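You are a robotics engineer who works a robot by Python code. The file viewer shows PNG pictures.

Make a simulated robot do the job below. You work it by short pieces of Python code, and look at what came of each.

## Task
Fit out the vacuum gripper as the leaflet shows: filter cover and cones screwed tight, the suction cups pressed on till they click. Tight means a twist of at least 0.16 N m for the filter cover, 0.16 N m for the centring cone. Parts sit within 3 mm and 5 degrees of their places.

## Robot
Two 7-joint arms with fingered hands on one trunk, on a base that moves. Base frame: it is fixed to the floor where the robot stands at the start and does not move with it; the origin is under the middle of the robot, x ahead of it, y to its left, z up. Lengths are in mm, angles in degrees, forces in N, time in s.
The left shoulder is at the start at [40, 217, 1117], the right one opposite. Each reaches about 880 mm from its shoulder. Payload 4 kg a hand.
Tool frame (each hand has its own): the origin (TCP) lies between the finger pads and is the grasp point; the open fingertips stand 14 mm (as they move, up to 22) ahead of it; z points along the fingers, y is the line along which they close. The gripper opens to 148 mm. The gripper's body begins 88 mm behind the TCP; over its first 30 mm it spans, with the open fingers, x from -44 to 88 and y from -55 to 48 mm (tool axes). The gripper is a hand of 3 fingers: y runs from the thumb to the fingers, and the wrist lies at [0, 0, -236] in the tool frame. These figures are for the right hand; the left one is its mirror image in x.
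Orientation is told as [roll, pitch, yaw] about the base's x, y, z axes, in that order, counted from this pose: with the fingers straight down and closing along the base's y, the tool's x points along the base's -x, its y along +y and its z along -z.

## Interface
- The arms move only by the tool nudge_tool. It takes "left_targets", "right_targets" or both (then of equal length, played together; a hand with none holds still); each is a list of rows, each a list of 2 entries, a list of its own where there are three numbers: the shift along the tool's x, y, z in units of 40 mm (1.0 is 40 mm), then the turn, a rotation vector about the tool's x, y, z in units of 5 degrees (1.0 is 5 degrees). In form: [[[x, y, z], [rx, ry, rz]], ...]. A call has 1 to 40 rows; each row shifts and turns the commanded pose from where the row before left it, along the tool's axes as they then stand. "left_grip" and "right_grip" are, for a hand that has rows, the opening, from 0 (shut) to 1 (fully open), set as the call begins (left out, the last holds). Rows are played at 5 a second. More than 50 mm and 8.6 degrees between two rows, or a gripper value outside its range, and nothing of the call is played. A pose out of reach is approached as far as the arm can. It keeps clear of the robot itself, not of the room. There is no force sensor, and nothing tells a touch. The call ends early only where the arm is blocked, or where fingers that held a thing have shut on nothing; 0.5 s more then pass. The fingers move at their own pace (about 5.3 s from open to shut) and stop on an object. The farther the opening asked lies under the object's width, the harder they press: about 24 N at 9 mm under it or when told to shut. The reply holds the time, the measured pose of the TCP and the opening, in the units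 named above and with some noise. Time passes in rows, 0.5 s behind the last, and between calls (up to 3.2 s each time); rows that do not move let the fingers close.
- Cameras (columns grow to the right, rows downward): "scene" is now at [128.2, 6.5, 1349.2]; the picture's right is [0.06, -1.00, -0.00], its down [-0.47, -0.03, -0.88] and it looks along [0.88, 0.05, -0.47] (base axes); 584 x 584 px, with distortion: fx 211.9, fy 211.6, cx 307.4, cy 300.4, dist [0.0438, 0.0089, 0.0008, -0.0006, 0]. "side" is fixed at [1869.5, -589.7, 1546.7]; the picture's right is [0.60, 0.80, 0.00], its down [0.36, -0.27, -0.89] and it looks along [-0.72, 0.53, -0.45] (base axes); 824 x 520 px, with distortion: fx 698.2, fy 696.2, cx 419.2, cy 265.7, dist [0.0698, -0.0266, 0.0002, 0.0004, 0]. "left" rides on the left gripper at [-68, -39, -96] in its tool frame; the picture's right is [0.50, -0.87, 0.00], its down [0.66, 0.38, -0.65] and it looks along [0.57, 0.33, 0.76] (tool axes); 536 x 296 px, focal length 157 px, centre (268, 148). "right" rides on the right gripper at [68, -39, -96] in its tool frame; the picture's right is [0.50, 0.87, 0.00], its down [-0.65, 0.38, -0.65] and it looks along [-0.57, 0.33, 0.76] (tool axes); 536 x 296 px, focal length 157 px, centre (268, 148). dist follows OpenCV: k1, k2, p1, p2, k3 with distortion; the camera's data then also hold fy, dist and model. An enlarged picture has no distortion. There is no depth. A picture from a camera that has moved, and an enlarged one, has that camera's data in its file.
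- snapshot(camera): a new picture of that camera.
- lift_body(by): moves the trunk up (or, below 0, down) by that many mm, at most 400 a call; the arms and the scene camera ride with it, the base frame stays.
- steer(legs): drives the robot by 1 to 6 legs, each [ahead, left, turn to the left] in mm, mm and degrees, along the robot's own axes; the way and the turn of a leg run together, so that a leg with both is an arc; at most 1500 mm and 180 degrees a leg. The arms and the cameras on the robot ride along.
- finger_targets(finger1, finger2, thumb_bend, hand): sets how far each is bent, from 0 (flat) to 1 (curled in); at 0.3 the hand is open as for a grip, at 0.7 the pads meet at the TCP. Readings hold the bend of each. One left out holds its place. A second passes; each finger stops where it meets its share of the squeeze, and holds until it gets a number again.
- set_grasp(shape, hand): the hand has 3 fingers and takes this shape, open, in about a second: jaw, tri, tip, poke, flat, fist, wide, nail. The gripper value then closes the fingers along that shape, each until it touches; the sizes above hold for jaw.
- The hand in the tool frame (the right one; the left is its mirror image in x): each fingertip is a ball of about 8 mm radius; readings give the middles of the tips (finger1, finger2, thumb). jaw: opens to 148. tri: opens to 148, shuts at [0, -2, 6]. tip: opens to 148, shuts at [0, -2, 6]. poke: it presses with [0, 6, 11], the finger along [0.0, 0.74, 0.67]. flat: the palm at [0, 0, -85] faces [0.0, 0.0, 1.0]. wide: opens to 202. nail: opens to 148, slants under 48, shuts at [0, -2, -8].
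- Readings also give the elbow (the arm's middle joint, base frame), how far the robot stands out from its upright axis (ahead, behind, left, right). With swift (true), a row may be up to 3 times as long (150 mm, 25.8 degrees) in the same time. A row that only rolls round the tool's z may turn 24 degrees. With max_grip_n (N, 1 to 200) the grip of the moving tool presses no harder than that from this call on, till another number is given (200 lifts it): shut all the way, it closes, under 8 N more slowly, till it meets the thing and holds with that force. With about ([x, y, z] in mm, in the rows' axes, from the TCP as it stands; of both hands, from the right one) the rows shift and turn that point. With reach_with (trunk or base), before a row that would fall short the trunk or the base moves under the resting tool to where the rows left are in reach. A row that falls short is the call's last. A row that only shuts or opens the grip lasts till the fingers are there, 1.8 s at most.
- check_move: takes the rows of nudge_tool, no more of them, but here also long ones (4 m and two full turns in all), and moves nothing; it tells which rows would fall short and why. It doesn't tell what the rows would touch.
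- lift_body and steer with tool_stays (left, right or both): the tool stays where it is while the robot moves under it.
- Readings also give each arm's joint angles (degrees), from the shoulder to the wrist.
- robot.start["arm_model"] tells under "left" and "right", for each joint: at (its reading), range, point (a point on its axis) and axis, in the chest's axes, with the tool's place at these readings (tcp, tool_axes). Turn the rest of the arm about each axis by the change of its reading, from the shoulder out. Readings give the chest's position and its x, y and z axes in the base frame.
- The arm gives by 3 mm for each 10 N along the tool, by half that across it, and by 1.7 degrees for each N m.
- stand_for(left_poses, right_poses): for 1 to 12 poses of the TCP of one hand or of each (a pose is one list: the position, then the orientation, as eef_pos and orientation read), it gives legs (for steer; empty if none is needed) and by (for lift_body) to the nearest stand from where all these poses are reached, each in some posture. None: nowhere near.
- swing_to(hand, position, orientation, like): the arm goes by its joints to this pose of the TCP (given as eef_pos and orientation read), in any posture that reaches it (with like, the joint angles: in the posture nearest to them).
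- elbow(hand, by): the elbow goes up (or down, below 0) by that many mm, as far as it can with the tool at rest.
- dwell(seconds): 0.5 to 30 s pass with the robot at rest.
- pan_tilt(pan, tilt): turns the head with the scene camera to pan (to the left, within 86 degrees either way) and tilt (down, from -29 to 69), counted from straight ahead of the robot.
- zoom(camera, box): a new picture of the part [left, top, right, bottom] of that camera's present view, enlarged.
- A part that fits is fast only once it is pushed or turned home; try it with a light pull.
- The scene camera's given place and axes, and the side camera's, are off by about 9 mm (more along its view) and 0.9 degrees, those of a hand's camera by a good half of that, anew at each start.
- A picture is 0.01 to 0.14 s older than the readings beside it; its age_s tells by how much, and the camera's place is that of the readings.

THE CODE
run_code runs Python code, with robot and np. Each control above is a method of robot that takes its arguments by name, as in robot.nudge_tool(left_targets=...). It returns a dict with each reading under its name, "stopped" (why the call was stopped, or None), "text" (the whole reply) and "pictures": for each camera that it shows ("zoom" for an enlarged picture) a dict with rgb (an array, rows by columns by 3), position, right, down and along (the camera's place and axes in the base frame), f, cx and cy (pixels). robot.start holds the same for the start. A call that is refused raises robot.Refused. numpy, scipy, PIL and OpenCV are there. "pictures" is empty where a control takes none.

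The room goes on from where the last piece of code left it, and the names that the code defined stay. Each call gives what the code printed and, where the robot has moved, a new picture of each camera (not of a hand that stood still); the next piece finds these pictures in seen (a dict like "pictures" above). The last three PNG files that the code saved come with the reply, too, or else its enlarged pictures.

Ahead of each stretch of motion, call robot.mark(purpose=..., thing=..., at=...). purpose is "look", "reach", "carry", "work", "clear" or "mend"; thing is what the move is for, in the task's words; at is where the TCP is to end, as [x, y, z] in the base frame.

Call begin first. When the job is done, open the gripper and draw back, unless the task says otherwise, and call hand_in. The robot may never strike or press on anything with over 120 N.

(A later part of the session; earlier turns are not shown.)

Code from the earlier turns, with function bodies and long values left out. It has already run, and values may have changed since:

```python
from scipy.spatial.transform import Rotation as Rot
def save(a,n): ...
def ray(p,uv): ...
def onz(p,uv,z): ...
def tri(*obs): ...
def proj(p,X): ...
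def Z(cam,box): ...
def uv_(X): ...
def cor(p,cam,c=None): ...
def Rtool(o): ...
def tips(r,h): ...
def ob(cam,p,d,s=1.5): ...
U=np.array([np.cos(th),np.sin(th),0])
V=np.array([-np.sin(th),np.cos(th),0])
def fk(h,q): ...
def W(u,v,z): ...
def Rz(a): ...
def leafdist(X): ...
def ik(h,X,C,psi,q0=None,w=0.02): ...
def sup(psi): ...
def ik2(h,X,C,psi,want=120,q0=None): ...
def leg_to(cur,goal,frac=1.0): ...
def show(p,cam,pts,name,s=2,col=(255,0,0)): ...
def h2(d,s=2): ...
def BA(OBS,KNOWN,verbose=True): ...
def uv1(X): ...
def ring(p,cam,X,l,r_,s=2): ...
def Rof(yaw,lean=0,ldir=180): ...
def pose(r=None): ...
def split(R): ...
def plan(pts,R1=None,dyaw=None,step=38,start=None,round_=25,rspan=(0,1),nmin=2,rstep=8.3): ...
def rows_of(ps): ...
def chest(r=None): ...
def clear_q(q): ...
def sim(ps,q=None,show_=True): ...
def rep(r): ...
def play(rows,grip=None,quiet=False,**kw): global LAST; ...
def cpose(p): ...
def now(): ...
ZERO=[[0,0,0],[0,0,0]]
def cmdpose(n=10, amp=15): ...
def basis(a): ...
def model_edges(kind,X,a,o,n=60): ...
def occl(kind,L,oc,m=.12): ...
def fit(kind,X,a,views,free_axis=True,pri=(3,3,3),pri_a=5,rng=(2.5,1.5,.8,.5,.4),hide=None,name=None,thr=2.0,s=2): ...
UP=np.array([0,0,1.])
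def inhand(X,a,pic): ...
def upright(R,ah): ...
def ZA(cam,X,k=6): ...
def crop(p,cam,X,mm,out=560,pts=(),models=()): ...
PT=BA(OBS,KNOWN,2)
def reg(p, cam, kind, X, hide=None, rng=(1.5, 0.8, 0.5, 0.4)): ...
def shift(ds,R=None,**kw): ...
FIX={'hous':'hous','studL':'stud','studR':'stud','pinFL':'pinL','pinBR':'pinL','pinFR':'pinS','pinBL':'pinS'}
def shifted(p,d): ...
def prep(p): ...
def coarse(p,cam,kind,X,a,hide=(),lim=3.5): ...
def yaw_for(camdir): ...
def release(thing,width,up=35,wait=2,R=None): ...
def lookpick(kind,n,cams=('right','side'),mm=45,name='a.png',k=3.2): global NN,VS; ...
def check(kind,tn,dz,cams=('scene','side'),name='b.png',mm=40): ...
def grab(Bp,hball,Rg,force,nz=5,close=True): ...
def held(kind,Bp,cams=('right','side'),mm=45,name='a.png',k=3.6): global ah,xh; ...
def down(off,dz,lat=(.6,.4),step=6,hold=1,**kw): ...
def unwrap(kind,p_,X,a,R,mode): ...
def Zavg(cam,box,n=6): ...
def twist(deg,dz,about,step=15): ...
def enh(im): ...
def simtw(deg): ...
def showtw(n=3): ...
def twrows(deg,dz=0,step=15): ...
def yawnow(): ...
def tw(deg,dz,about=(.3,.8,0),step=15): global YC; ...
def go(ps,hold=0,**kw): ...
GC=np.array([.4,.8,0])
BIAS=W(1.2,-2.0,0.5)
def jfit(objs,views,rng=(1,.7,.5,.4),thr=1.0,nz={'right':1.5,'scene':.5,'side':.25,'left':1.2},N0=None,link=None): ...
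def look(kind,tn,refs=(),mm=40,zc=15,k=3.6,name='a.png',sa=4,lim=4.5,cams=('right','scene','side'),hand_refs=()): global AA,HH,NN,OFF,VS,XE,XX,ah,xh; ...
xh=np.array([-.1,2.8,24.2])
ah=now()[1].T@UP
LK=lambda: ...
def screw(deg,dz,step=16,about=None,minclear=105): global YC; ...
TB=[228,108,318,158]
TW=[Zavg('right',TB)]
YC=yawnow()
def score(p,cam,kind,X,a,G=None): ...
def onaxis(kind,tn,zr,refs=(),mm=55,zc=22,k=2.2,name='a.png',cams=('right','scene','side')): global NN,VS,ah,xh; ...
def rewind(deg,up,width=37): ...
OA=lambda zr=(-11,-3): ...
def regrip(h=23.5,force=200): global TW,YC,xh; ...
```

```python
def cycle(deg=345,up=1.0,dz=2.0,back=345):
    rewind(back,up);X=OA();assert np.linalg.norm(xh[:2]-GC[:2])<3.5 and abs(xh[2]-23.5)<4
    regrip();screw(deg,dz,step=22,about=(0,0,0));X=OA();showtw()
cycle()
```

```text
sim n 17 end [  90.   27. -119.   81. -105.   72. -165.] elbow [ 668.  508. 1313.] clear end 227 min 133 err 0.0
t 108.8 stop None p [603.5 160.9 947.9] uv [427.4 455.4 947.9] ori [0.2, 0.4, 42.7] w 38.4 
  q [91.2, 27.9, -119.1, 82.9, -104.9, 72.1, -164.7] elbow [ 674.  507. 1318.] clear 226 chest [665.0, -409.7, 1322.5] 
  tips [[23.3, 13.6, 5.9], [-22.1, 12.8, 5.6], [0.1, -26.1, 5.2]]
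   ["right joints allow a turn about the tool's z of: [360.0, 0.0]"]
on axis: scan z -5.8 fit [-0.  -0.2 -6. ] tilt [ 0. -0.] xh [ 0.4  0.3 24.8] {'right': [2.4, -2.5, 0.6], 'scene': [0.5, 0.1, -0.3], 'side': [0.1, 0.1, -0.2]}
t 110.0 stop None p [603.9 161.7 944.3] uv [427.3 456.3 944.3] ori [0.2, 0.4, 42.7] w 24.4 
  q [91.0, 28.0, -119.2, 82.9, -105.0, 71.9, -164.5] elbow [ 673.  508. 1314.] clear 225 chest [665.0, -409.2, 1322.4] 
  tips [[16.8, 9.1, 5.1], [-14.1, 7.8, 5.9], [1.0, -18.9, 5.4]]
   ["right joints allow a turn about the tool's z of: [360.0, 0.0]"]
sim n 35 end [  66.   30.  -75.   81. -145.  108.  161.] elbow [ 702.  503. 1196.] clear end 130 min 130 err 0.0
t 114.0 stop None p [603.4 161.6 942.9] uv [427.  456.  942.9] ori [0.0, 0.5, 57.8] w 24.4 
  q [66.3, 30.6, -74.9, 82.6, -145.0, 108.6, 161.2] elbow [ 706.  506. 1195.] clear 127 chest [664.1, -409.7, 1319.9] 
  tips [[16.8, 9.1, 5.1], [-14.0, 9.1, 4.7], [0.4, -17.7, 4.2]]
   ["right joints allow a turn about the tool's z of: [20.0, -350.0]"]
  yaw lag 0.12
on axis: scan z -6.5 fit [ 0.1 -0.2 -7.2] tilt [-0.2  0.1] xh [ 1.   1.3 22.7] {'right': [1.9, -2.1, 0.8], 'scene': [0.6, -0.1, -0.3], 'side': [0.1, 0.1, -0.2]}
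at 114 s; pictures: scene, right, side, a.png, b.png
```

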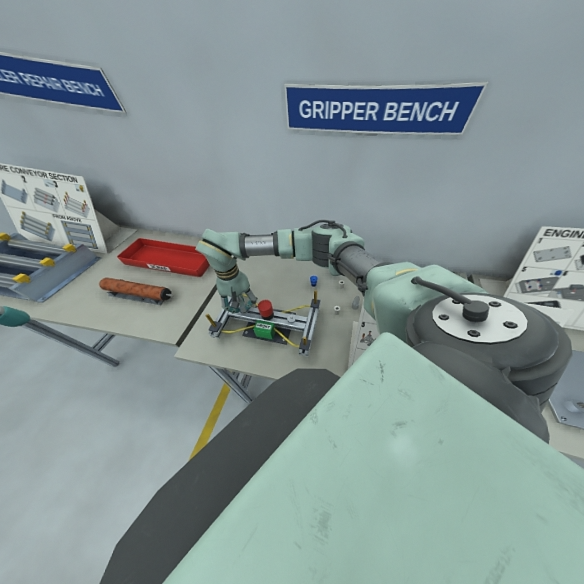

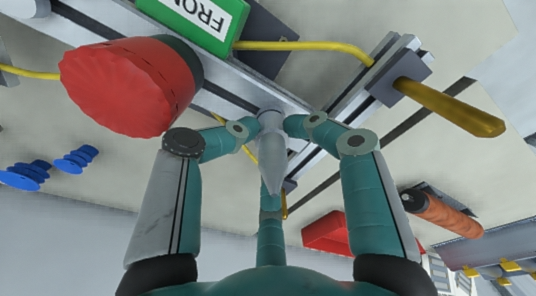

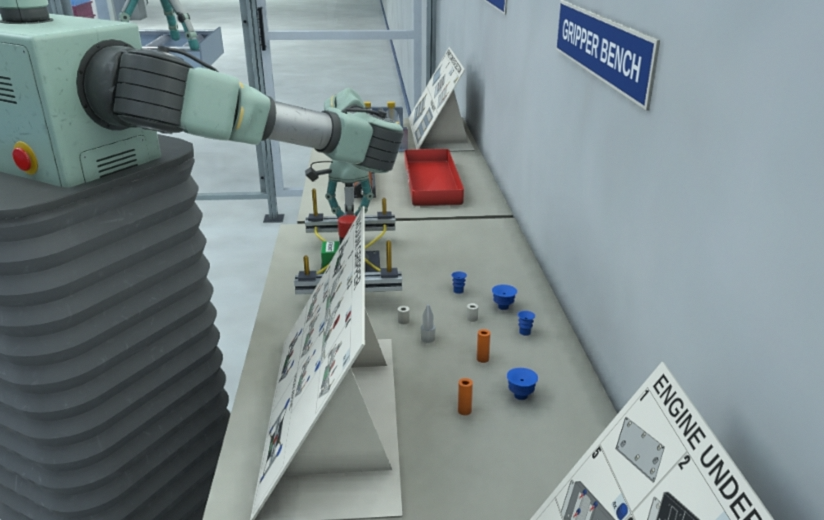

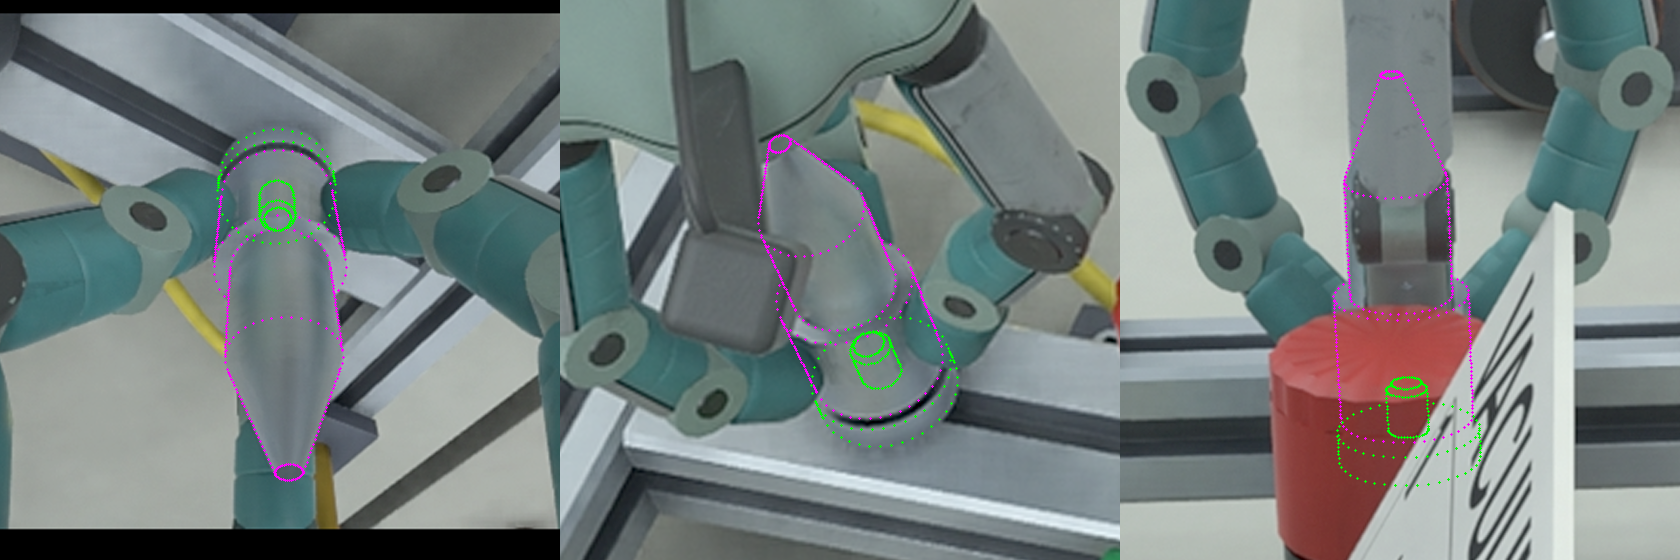

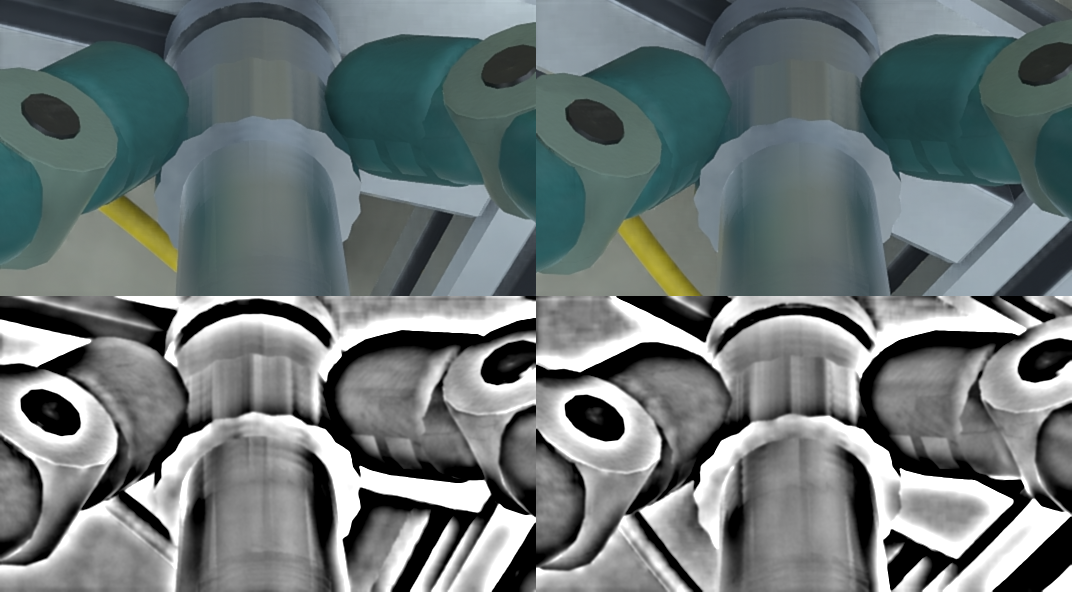

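```python
cycle(up=0.5)
```

```text
sim n 17 end [  91.   27. -119.   81. -105.   72. -166.] elbow [ 668.  508. 1310.] clear end 223 min 132 err 0.0
t 119.3 stop None p [603.9 162.4 945. ] uv [427.  456.9 945. ] ori [0.3, 0.0, 43.1] w 37.1 
  q [91.7, 27.6, -119.9, 83.1, -104.8, 71.9, -164.5] elbow [ 674.  509. 1315.] clear 225 chest [665.5, -410.8, 1319.3] 
  tips [[23.6, 13.7, 5.9], [-22.7, 12.4, 6.0], [-0.3, -26.7, 5.8]]
   ["right joints allow a turn about the tool's z of: [360.0, 0.0]"]
on axis: scan z -6.8 fit [-0.1 -0.2 -7.2] tilt [0.1 0. ] xh [ 1.7  0.5 23.4] {'right': [2.2, -2.0, 0.8], 'scene': [0.5, 0.1, -0.1], 'side': [0.0, 0.1, -0.2]}
t 120.4 stop None p [603.3 160.4 943.6] uv [427.5 454.9 943.6] ori [0.0, -0.1, 42.9] w 21.6 
  q [91.6, 27.4, -119.9, 82.9, -104.8, 72.0, -164.3] elbow [ 670.  511. 1315.] clear 225 chest [665.5, -410.8, 1319.2] 
  tips [[15.5, 9.8, 5.8], [-15.4, 9.1, 6.6], [-0.1, -19.2, 5.8]]
   ["right joints allow a turn about the tool's z of: [360.0, 0.0]"]
sim n 35 end [  68.   30.  -78.   81. -143.  106.  162.] elbow [ 701.  504. 1200.] clear end 133 min 133 err 0.0
t 124.5 stop None p [602.1 160.7 942. ] uv [426.3 454.5 942. ] ori [0.2, -0.1, 58.0] w 22.1 
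  q [65.3, 30.3, -74.4, 83.0, -146.6, 108.9, 161.5] elbow [ 708.  503. 1197.] clear 126 chest [664.5, -409.1, 1323.8] 
  tips [[15.9, 9.2, 6.0], [-14.7, 9.7, 4.7], [0.4, -18.0, 5.8]]
   ["right joints allow a turn about the tool's z of: [20.0, -350.0]"]
  yaw lag 0.12
on axis: scan z -7.9 fit [ 0.1 -0.2 -8.2] tilt [ 0.1 -0.2] xh [-0.1  0.8 22.4] {'right': [2.9, -1.4, 1.0], 'scene': [0.5, 0.1, -0.4], 'side': [0.1, 0.1, -0.2]}
at 124 s; pictures: scene, side, a.png, b.png
```

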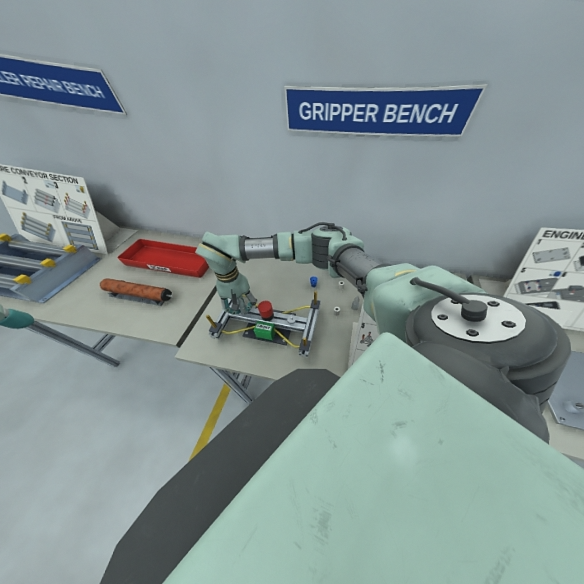

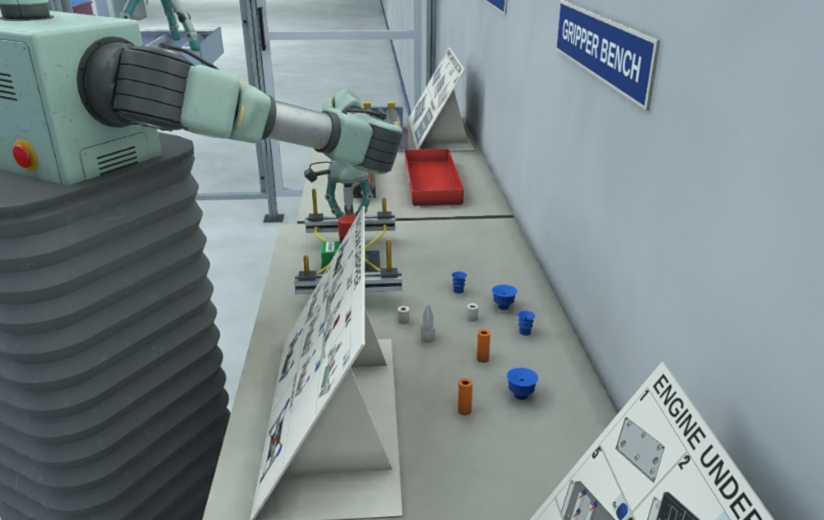

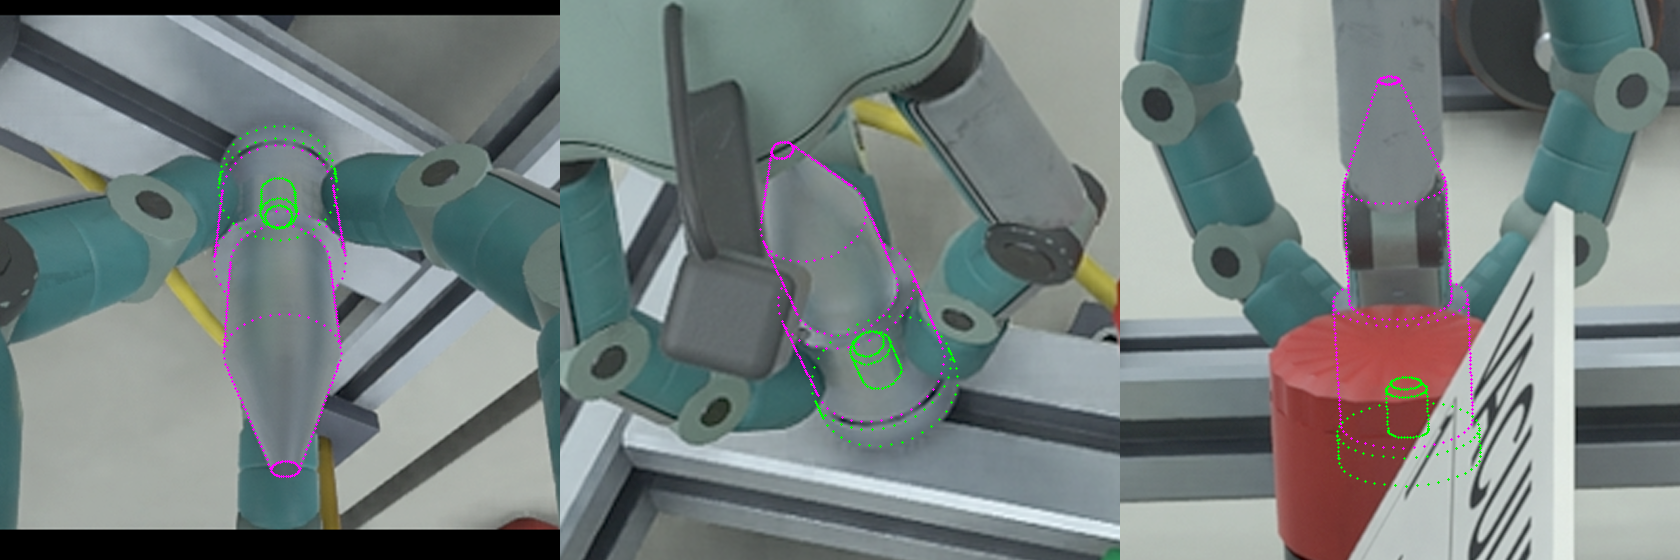

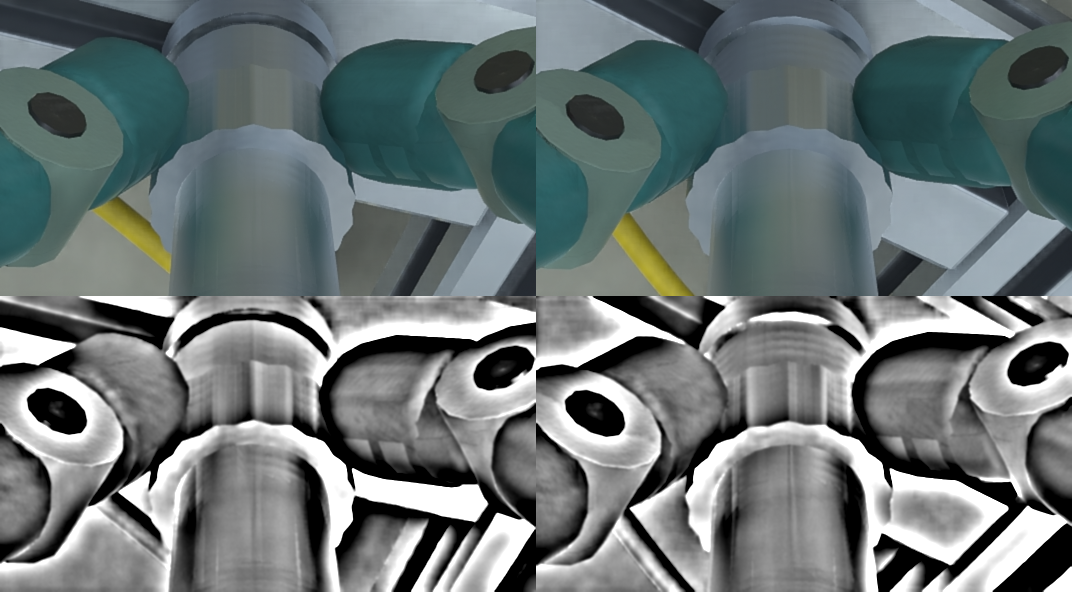

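```python
cycle(deg=171,up=1.0,dz=1.2)
```

```text
sim n 17 end [  90.   27. -119.   81. -105.   72. -166.] elbow [ 666.  508. 1310.] clear end 225 min 132 err 0.0
t 128.8 stop None p [601.9 160.1 944.7] uv [426.5 453.9 944.7] ori [-0.1, -0.3, 43.2] w 36.6 
  q [91.2, 27.0, -120.2, 82.7, -104.9, 71.7, -164.4] elbow [ 670.  506. 1317.] clear 229 chest [664.6, -410.9, 1323.7] 
  tips [[22.7, 13.6, 5.9], [-23.2, 12.9, 5.6], [-0.4, -25.4, 5.9]]
   ["right joints allow a turn about the tool's z of: [360.0, 0.0]"]
on axis: scan z -7.9 fit [-0.1 -0.3 -8.4] tilt [0.1 0.1] xh [-1.3  1.4 24. ] {'right': [1.3, -2.2, 0.4], 'scene': [0.6, 0.0, -0.3], 'side': [0.1, 0.1, -0.2]}
t 130.0 stop None p [602.9 160.9 942.8] uv [426.9 455.1 942.8] ori [-0.2, -0.3, 43.1] w 22.2 
  q [91.1, 27.0, -120.2, 82.3, -104.7, 71.8, -164.6] elbow [ 670.  506. 1317.] clear 228 chest [664.9, -410.8, 1323.7] 
  tips [[17.2, 10.6, 5.9], [-14.7, 8.6, 6.0], [0.2, -18.1, 6.1]]
   ["right joints allow a turn about the tool's z of: [360.0, 0.0]"]
sim n 18 end [  82.   30. -104.   80. -118.   84.    1.] elbow [ 685.  513. 1270.] clear end 190 min 190 err 0.0
t 132.4 stop None p [604.  167.7 939.7] uv [424.2 461.5 939.7] ori [-0.8, 0.1, -128.1] w 15.8 
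  q [81.6, 31.2, -102.6, 83.1, -120.7, 84.8, 2.1] elbow [ 693.  514. 1267.] clear 184 chest [663.8, -406.7, 1320.7] 
  tips [[9.6, -8.9, -0.1], [2.9, 18.8, 0.3], [0.6, -13.7, 4.4]]
   ["right joints allow a turn about the tool's z of: [190.0, -180.0]"]
  yaw lag -0.23
on axis: scan z -8.9 fit [-0.1 -0.1 -8.6] tilt [0.1 0. ] xh [-6.4  4.2 19.2] {'right': [-0.1, 0.1, 0.4], 'scene': [0.5, 0.2, -0.1], 'side': [0.1, 0.1, -0.2]}
at 132 s; pictures: scene, right, side, a.png, b.png
```

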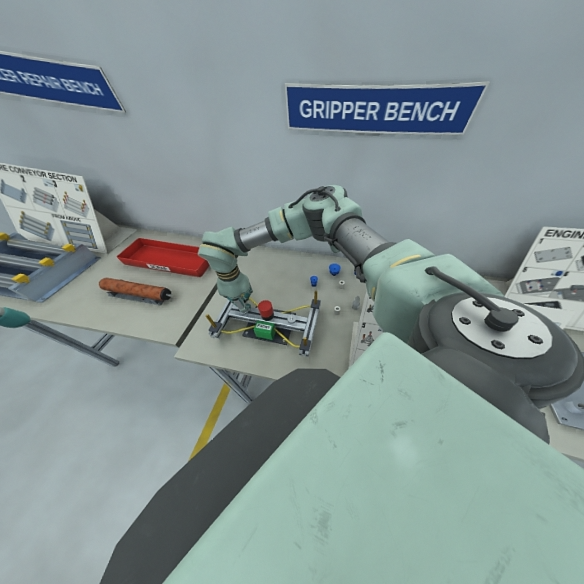

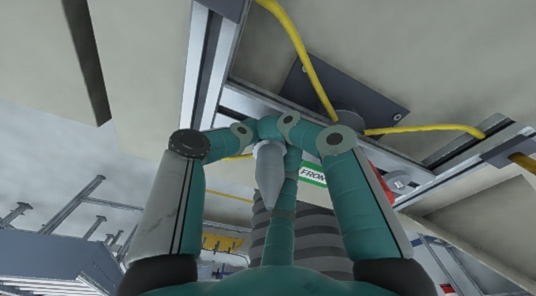

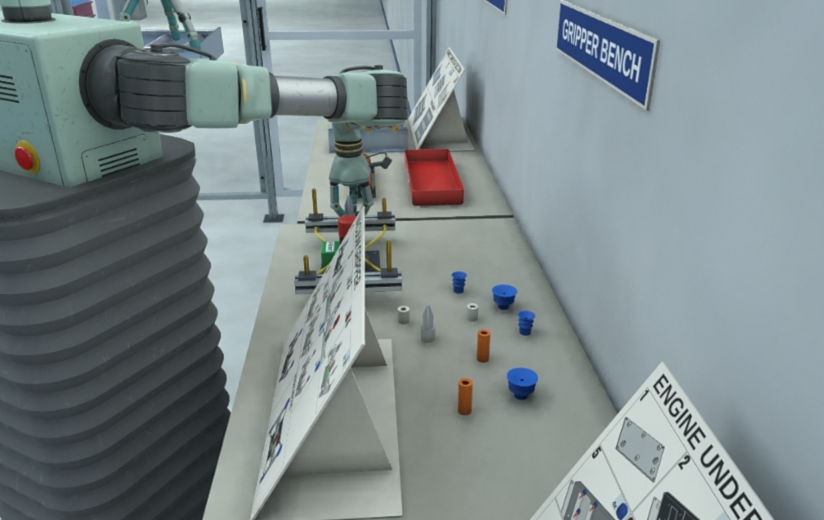

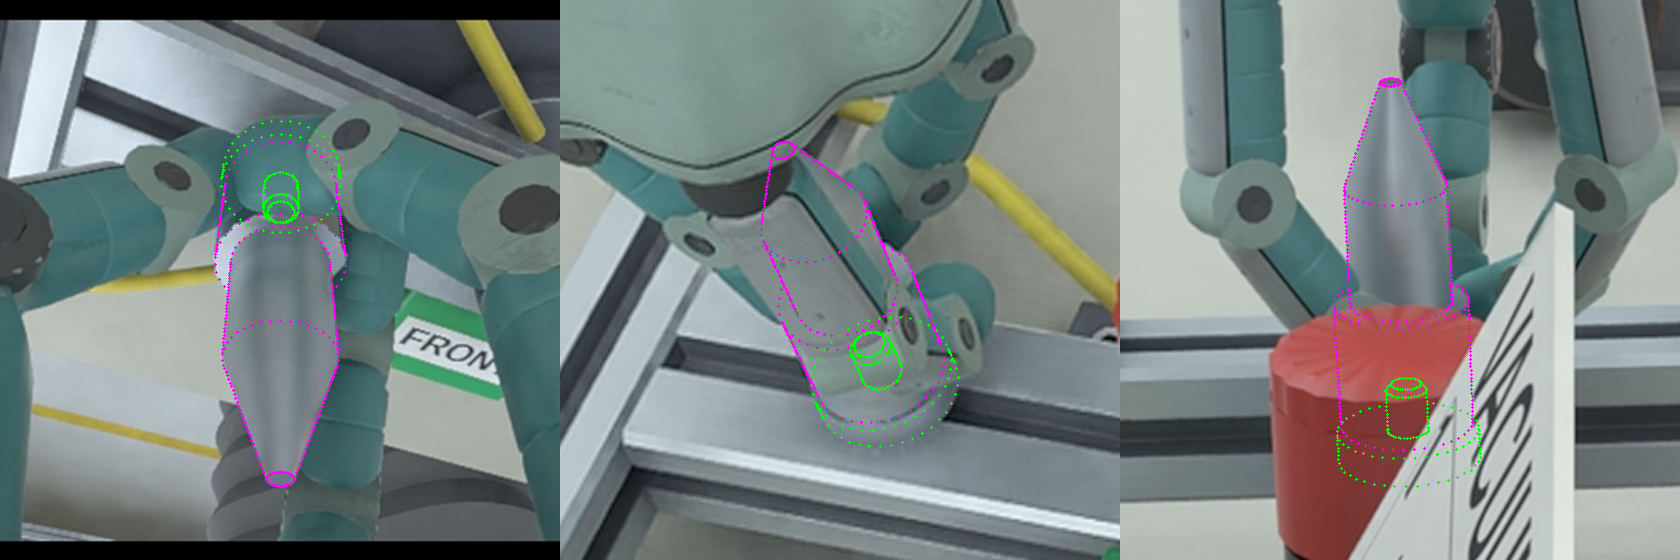

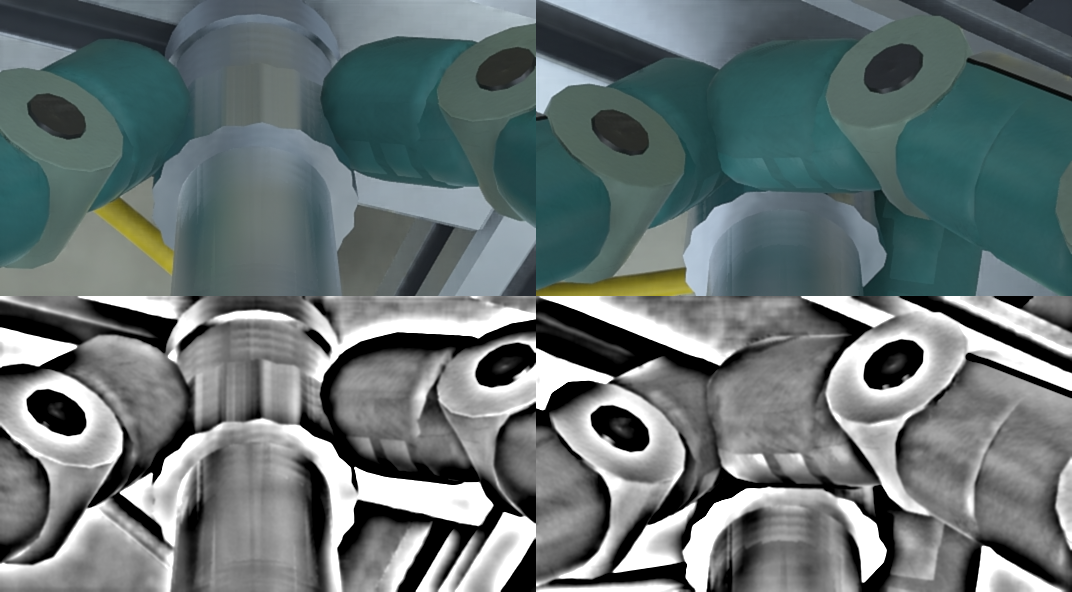

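```python
def rotlog(): return np.degrees(Rot.from_matrix(now()[1]@Rof(YC).T).as_rotvec()).round(2),np.degrees(Rot.from_matrix(pose()[1]@Rof(YC).T).as_rotvec()).round(2)
Wa=Zavg('right',[0,0,536,296],3);print(rotlog())
r=play([[[0,0,-1.5/40],[0,0,0]],ZERO,ZERO,ZERO],grip=38/148);print(rotlog())
Wb=Zavg('right',[0,0,536,296],3)
X=OA();TW.append(Zavg('right',TB));showtw()
```

```text
(array([ 0.56,  0.64, -0.24]), array([ 0.57,  0.57, -0.22]))
t 133.8 stop None p [604.4 162.9 943. ] uv [427.1 457.6 943. ] ori [-0.4, 0.0, -127.9] w 37.4 
  q [82.0, 30.9, -102.7, 83.0, -120.3, 85.5, 1.5] elbow [ 692.  517. 1269.] clear 185 chest [664.7, -410.0, 1320.0] 
  tips [[23.5, 13.0, 5.7], [-23.8, 13.9, 6.0], [-0.1, -27.2, 6.4]]
   ["right joints allow a turn about the tool's z of: [190.0, -180.0]"]
(array([ 0.21,  0.34, -0.09]), array([ 0.25,  0.32, -0.02]))
on axis: scan z -8.9 fit [-0.1 -0.1 -8.4] tilt [0.1 0. ] xh [-3.8  1.8 23.3] {'right': [-2.0, -0.0, -0.2], 'scene': [0.2, 0.2, -0.3], 'side': [0.1, 0.1, -0.2]}
at 134 s; pictures: scene, right, side, a.png, b.png
```

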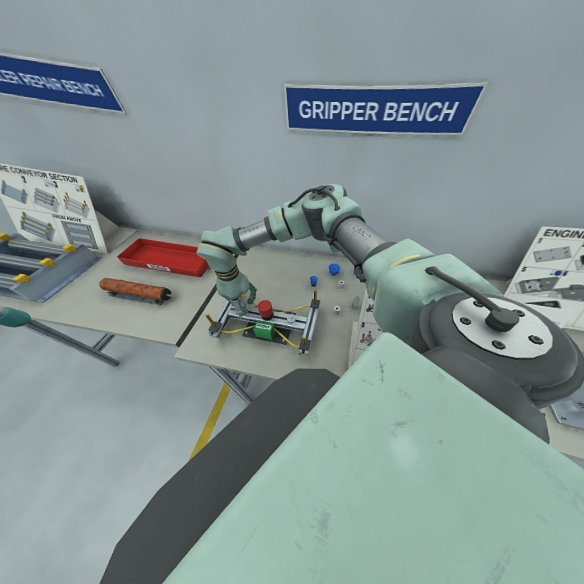

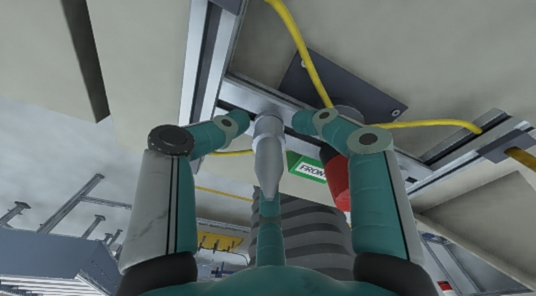

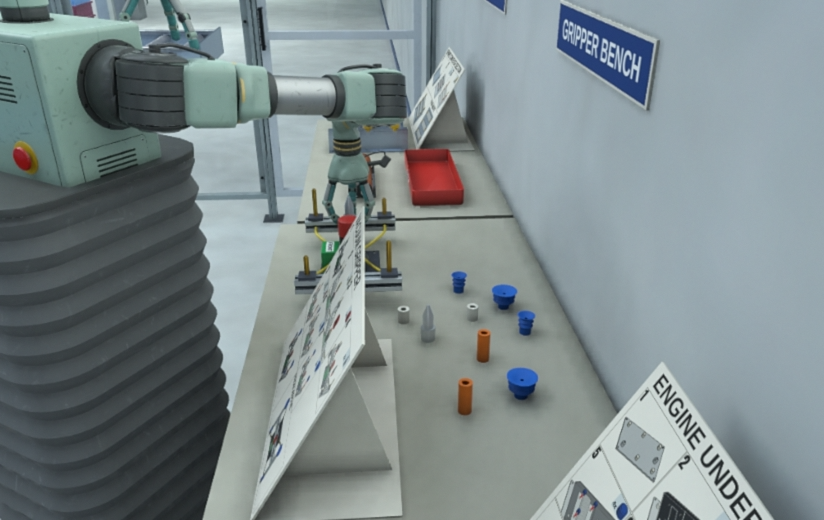

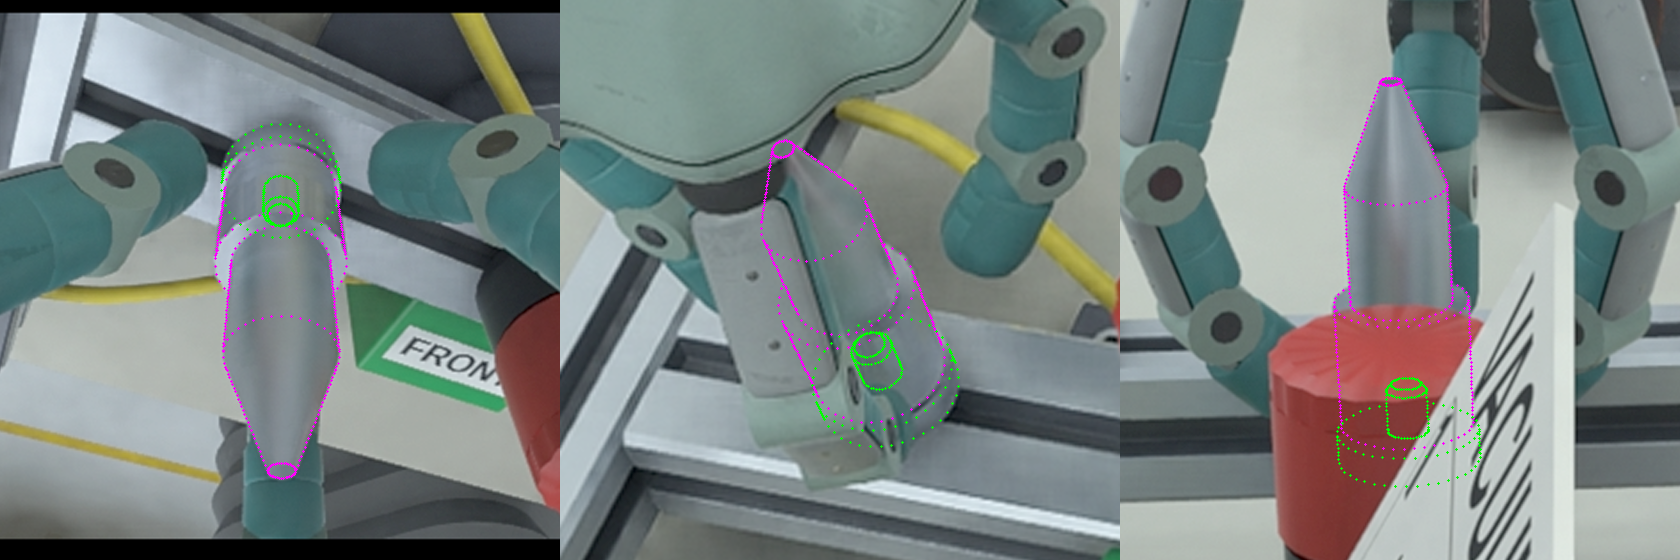

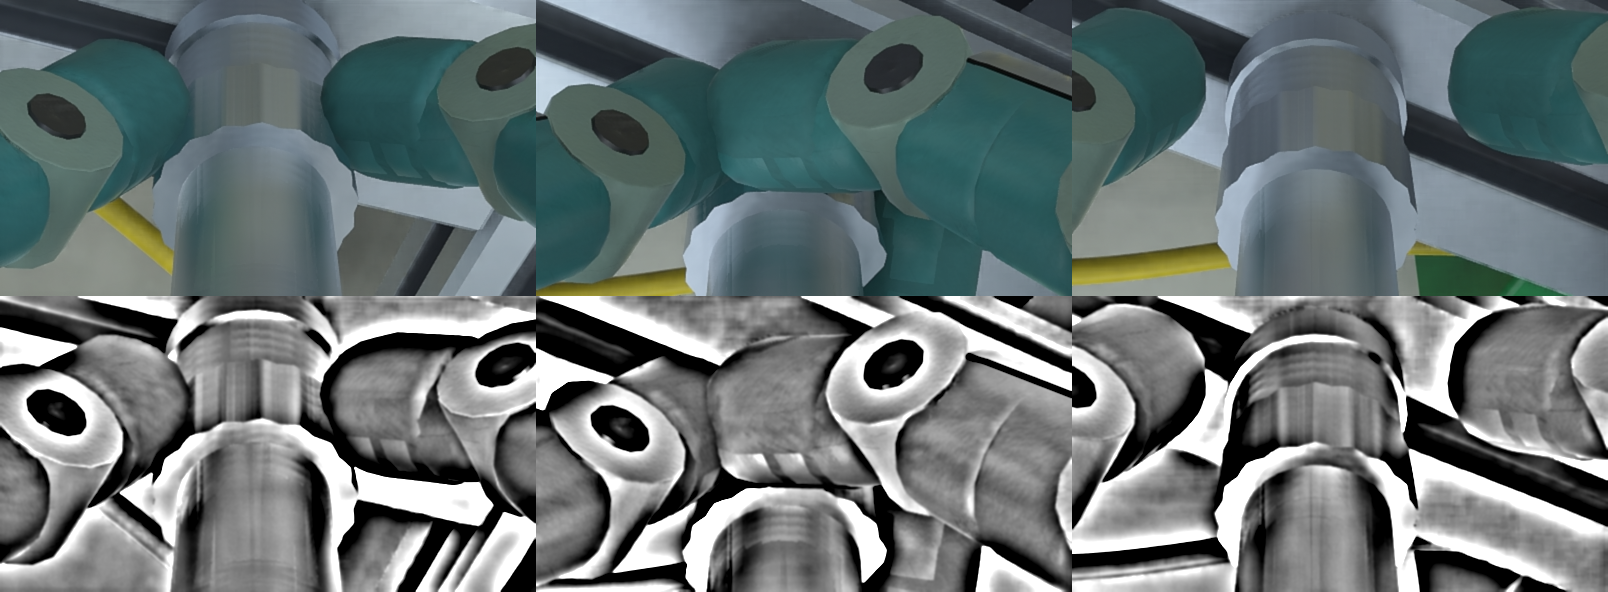

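```python
GC=np.array([-.8,1.2,0])
d=np.r_[(xh[:2]-GC[:2])*.75,0]
r=play([[(d/40).tolist(),[0,0,0]],ZERO]);X=OA();print(rotlog())
r=regrip();print(rotlog());Wa=Zavg('right',[0,0,536,296],3)
r=screw(15,0,step=5,about=(0,0,0));print(rotlog());Wb=Zavg('right',[0,0,536,296],3);X=OA();showtw()
```

```text
t 134.8 stop None p [602.7 160.  944.7] uv [427.2 454.2 944.7] ori [-0.4, 0.0, -127.9] w 37.2 
  q [82.0, 31.0, -102.7, 83.7, -120.5, 85.5, 2.1] elbow [ 692.  515. 1268.] clear 185 chest [664.5, -410.2, 1320.0] 
  tips [[23.2, 13.6, 5.8], [-23.8, 13.9, 6.0], [-0.1, -27.2, 6.4]]
   ["right joints allow a turn about the tool's z of: [190.0, -180.0]"]
on axis: scan z -9.3 fit [-0.1  0.  -8.4] tilt [ 0.1 -0. ] xh [-0.8  0.6 23.8] {'right': [-0.0, -0.1, 1.8], 'scene': [0.3, 0.1, -0.3], 'side': [0.1, 0.1, -0.2]}
(array([ 0.25,  0.33, -0.12]), array([ 0.25,  0.32, -0.02]))
t 136.9 stop None p [602.7 158.5 943.3] uv [428.  453.  943.3] ori [-0.4, 0.0, -127.7] w 21.7 
  q [81.9, 31.0, -102.7, 83.7, -120.5, 85.5, 2.1] elbow [ 688.  519. 1266.] clear 184 chest [665.4, -409.6, 1319.3] 
  tips [[15.6, 9.1, 4.8], [-14.6, 9.1, 6.2], [0.3, -18.7, 4.7]]
   ["right joints allow a turn about the tool's z of: [190.0, -180.0]"]
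(array([ 0.11,  0.36, -0.04]), array([0.24, 0.32, 0.04]))
sim n 2 end [  80.   30. -101.   82. -122.   87.   15.] elbow [ 688.  516. 1260.] clear end 180 min 180 err 0.0
t 138.2 stop None p [601.2 157.6 942.4] uv [427.2 451.4 942.4] ori [-0.6, 0.1, -142.4] w 22.0 
  q [80.9, 31.0, -101.0, 83.8, -122.4, 87.0, 16.3] elbow [ 692.  518. 1261.] clear 180 chest [665.4, -409.8, 1319.3] 
  tips [[17.6, 6.5, 5.0], [-12.7, 11.2, 4.5], [0.3, -18.7, 4.7]]
   ["right joints allow a turn about the tool's z of: [180.0, -190.0]"]
  yaw lag 0.32
(array([0.34, 0.27, 0.29]), array([0.54, 0.29, 0.34]))
on axis: scan z -8.2 fit [ 0.  -0.  -8.5] tilt [0.1 0.1] xh [ 0.9  0.4 22.3] {'right': [0.7, 0.7, 0.7], 'scene': [0.6, 0.1, -0.1], 'side': [0.0, 0.2, -0.2]}
at 138 s; pictures: scene, right, side, a.png, b.png
```

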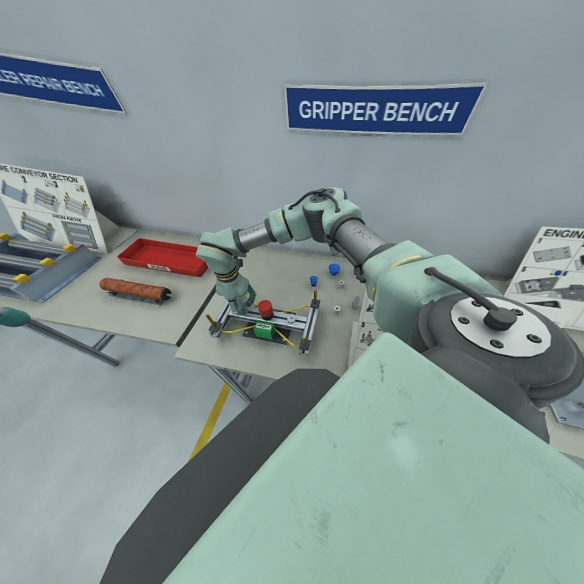

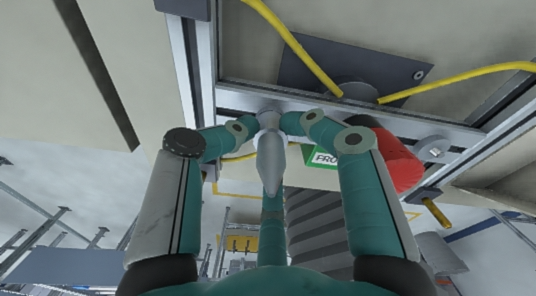

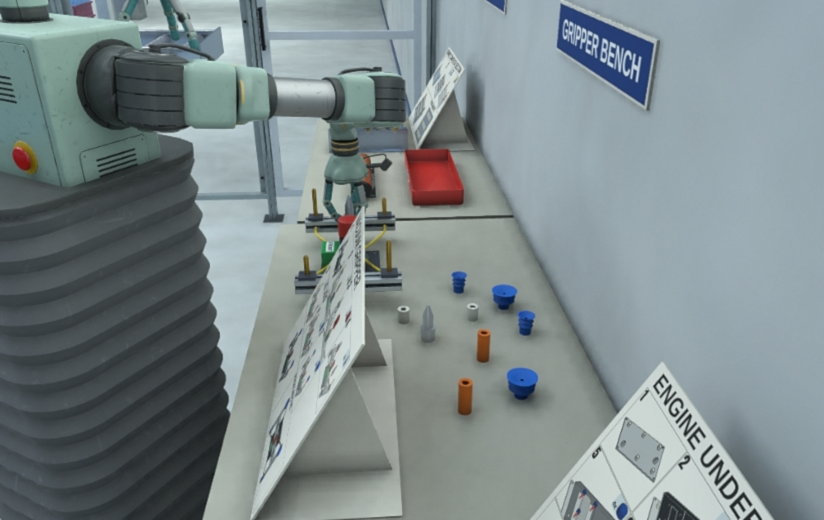

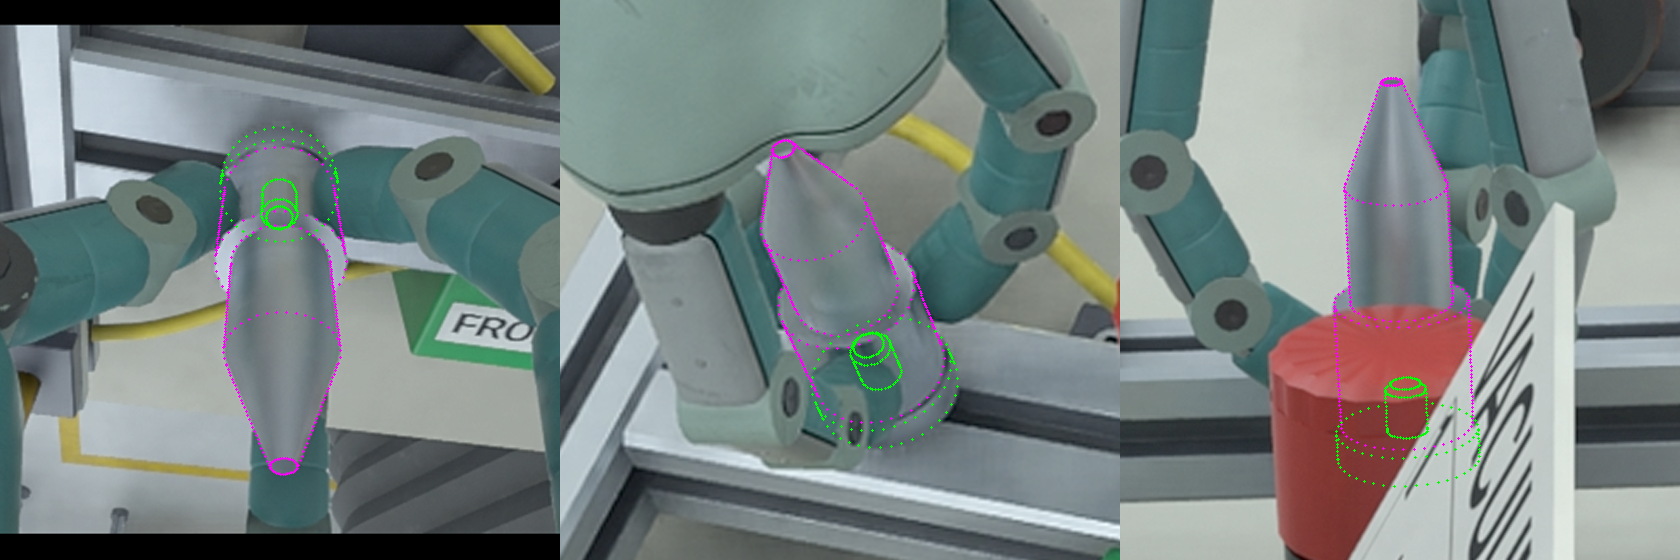

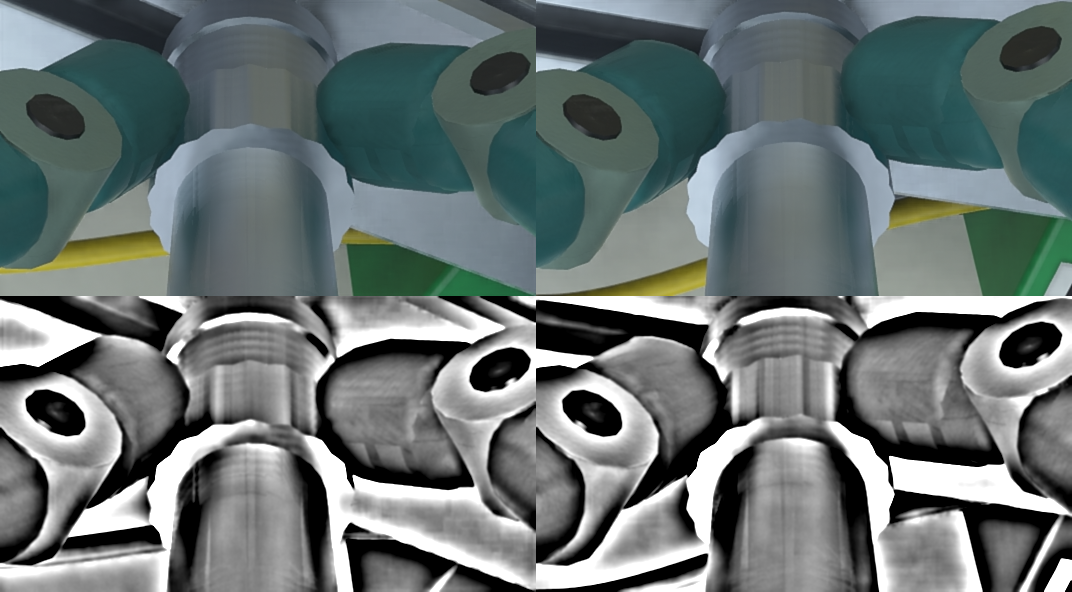

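```python
r=screw(13,0,step=5,about=(0,0,0));print(rotlog());Wc=Zavg('right',[0,0,536,296],3);X=OA();showtw()
```

```text
sim n 2 end [  80.   30.  -99.   82. -123.   88.   28.] elbow [ 688.  514. 1255.] clear end 177 min 177 err 0.0
t 139.6 stop None p [601.3 160.2 942.6] uv [425.9 453.7 942.6] ori [-0.5, -0.4, -154.7] w 22.1 
  q [79.9, 31.3, -99.2, 83.7, -123.6, 88.2, 27.6] elbow [ 692.  514. 1258.] clear 176 chest [665.4, -409.4, 1319.3] 
  tips [[18.3, 5.2, 4.6], [-12.6, 11.2, 4.2], [0.5, -18.0, 5.5]]
   ["right joints allow a turn about the tool's z of: [170.0, -200.0]"]
  yaw lag 1.09
(array([0.27, 0.53, 1.14]), array([0.29, 0.57, 1.04]))
on axis: scan z -8.2 fit [ 0.1 -0.1 -8.4] tilt [0.2 0.2] xh [ 0.4  1.  22.6] {'right': [1.0, 0.9, 1.5], 'scene': [0.6, 0.0, -0.1], 'side': [0.0, 0.2, -0.2]}
at 140 s; pictures: scene, right, side, a.png, b.png
```

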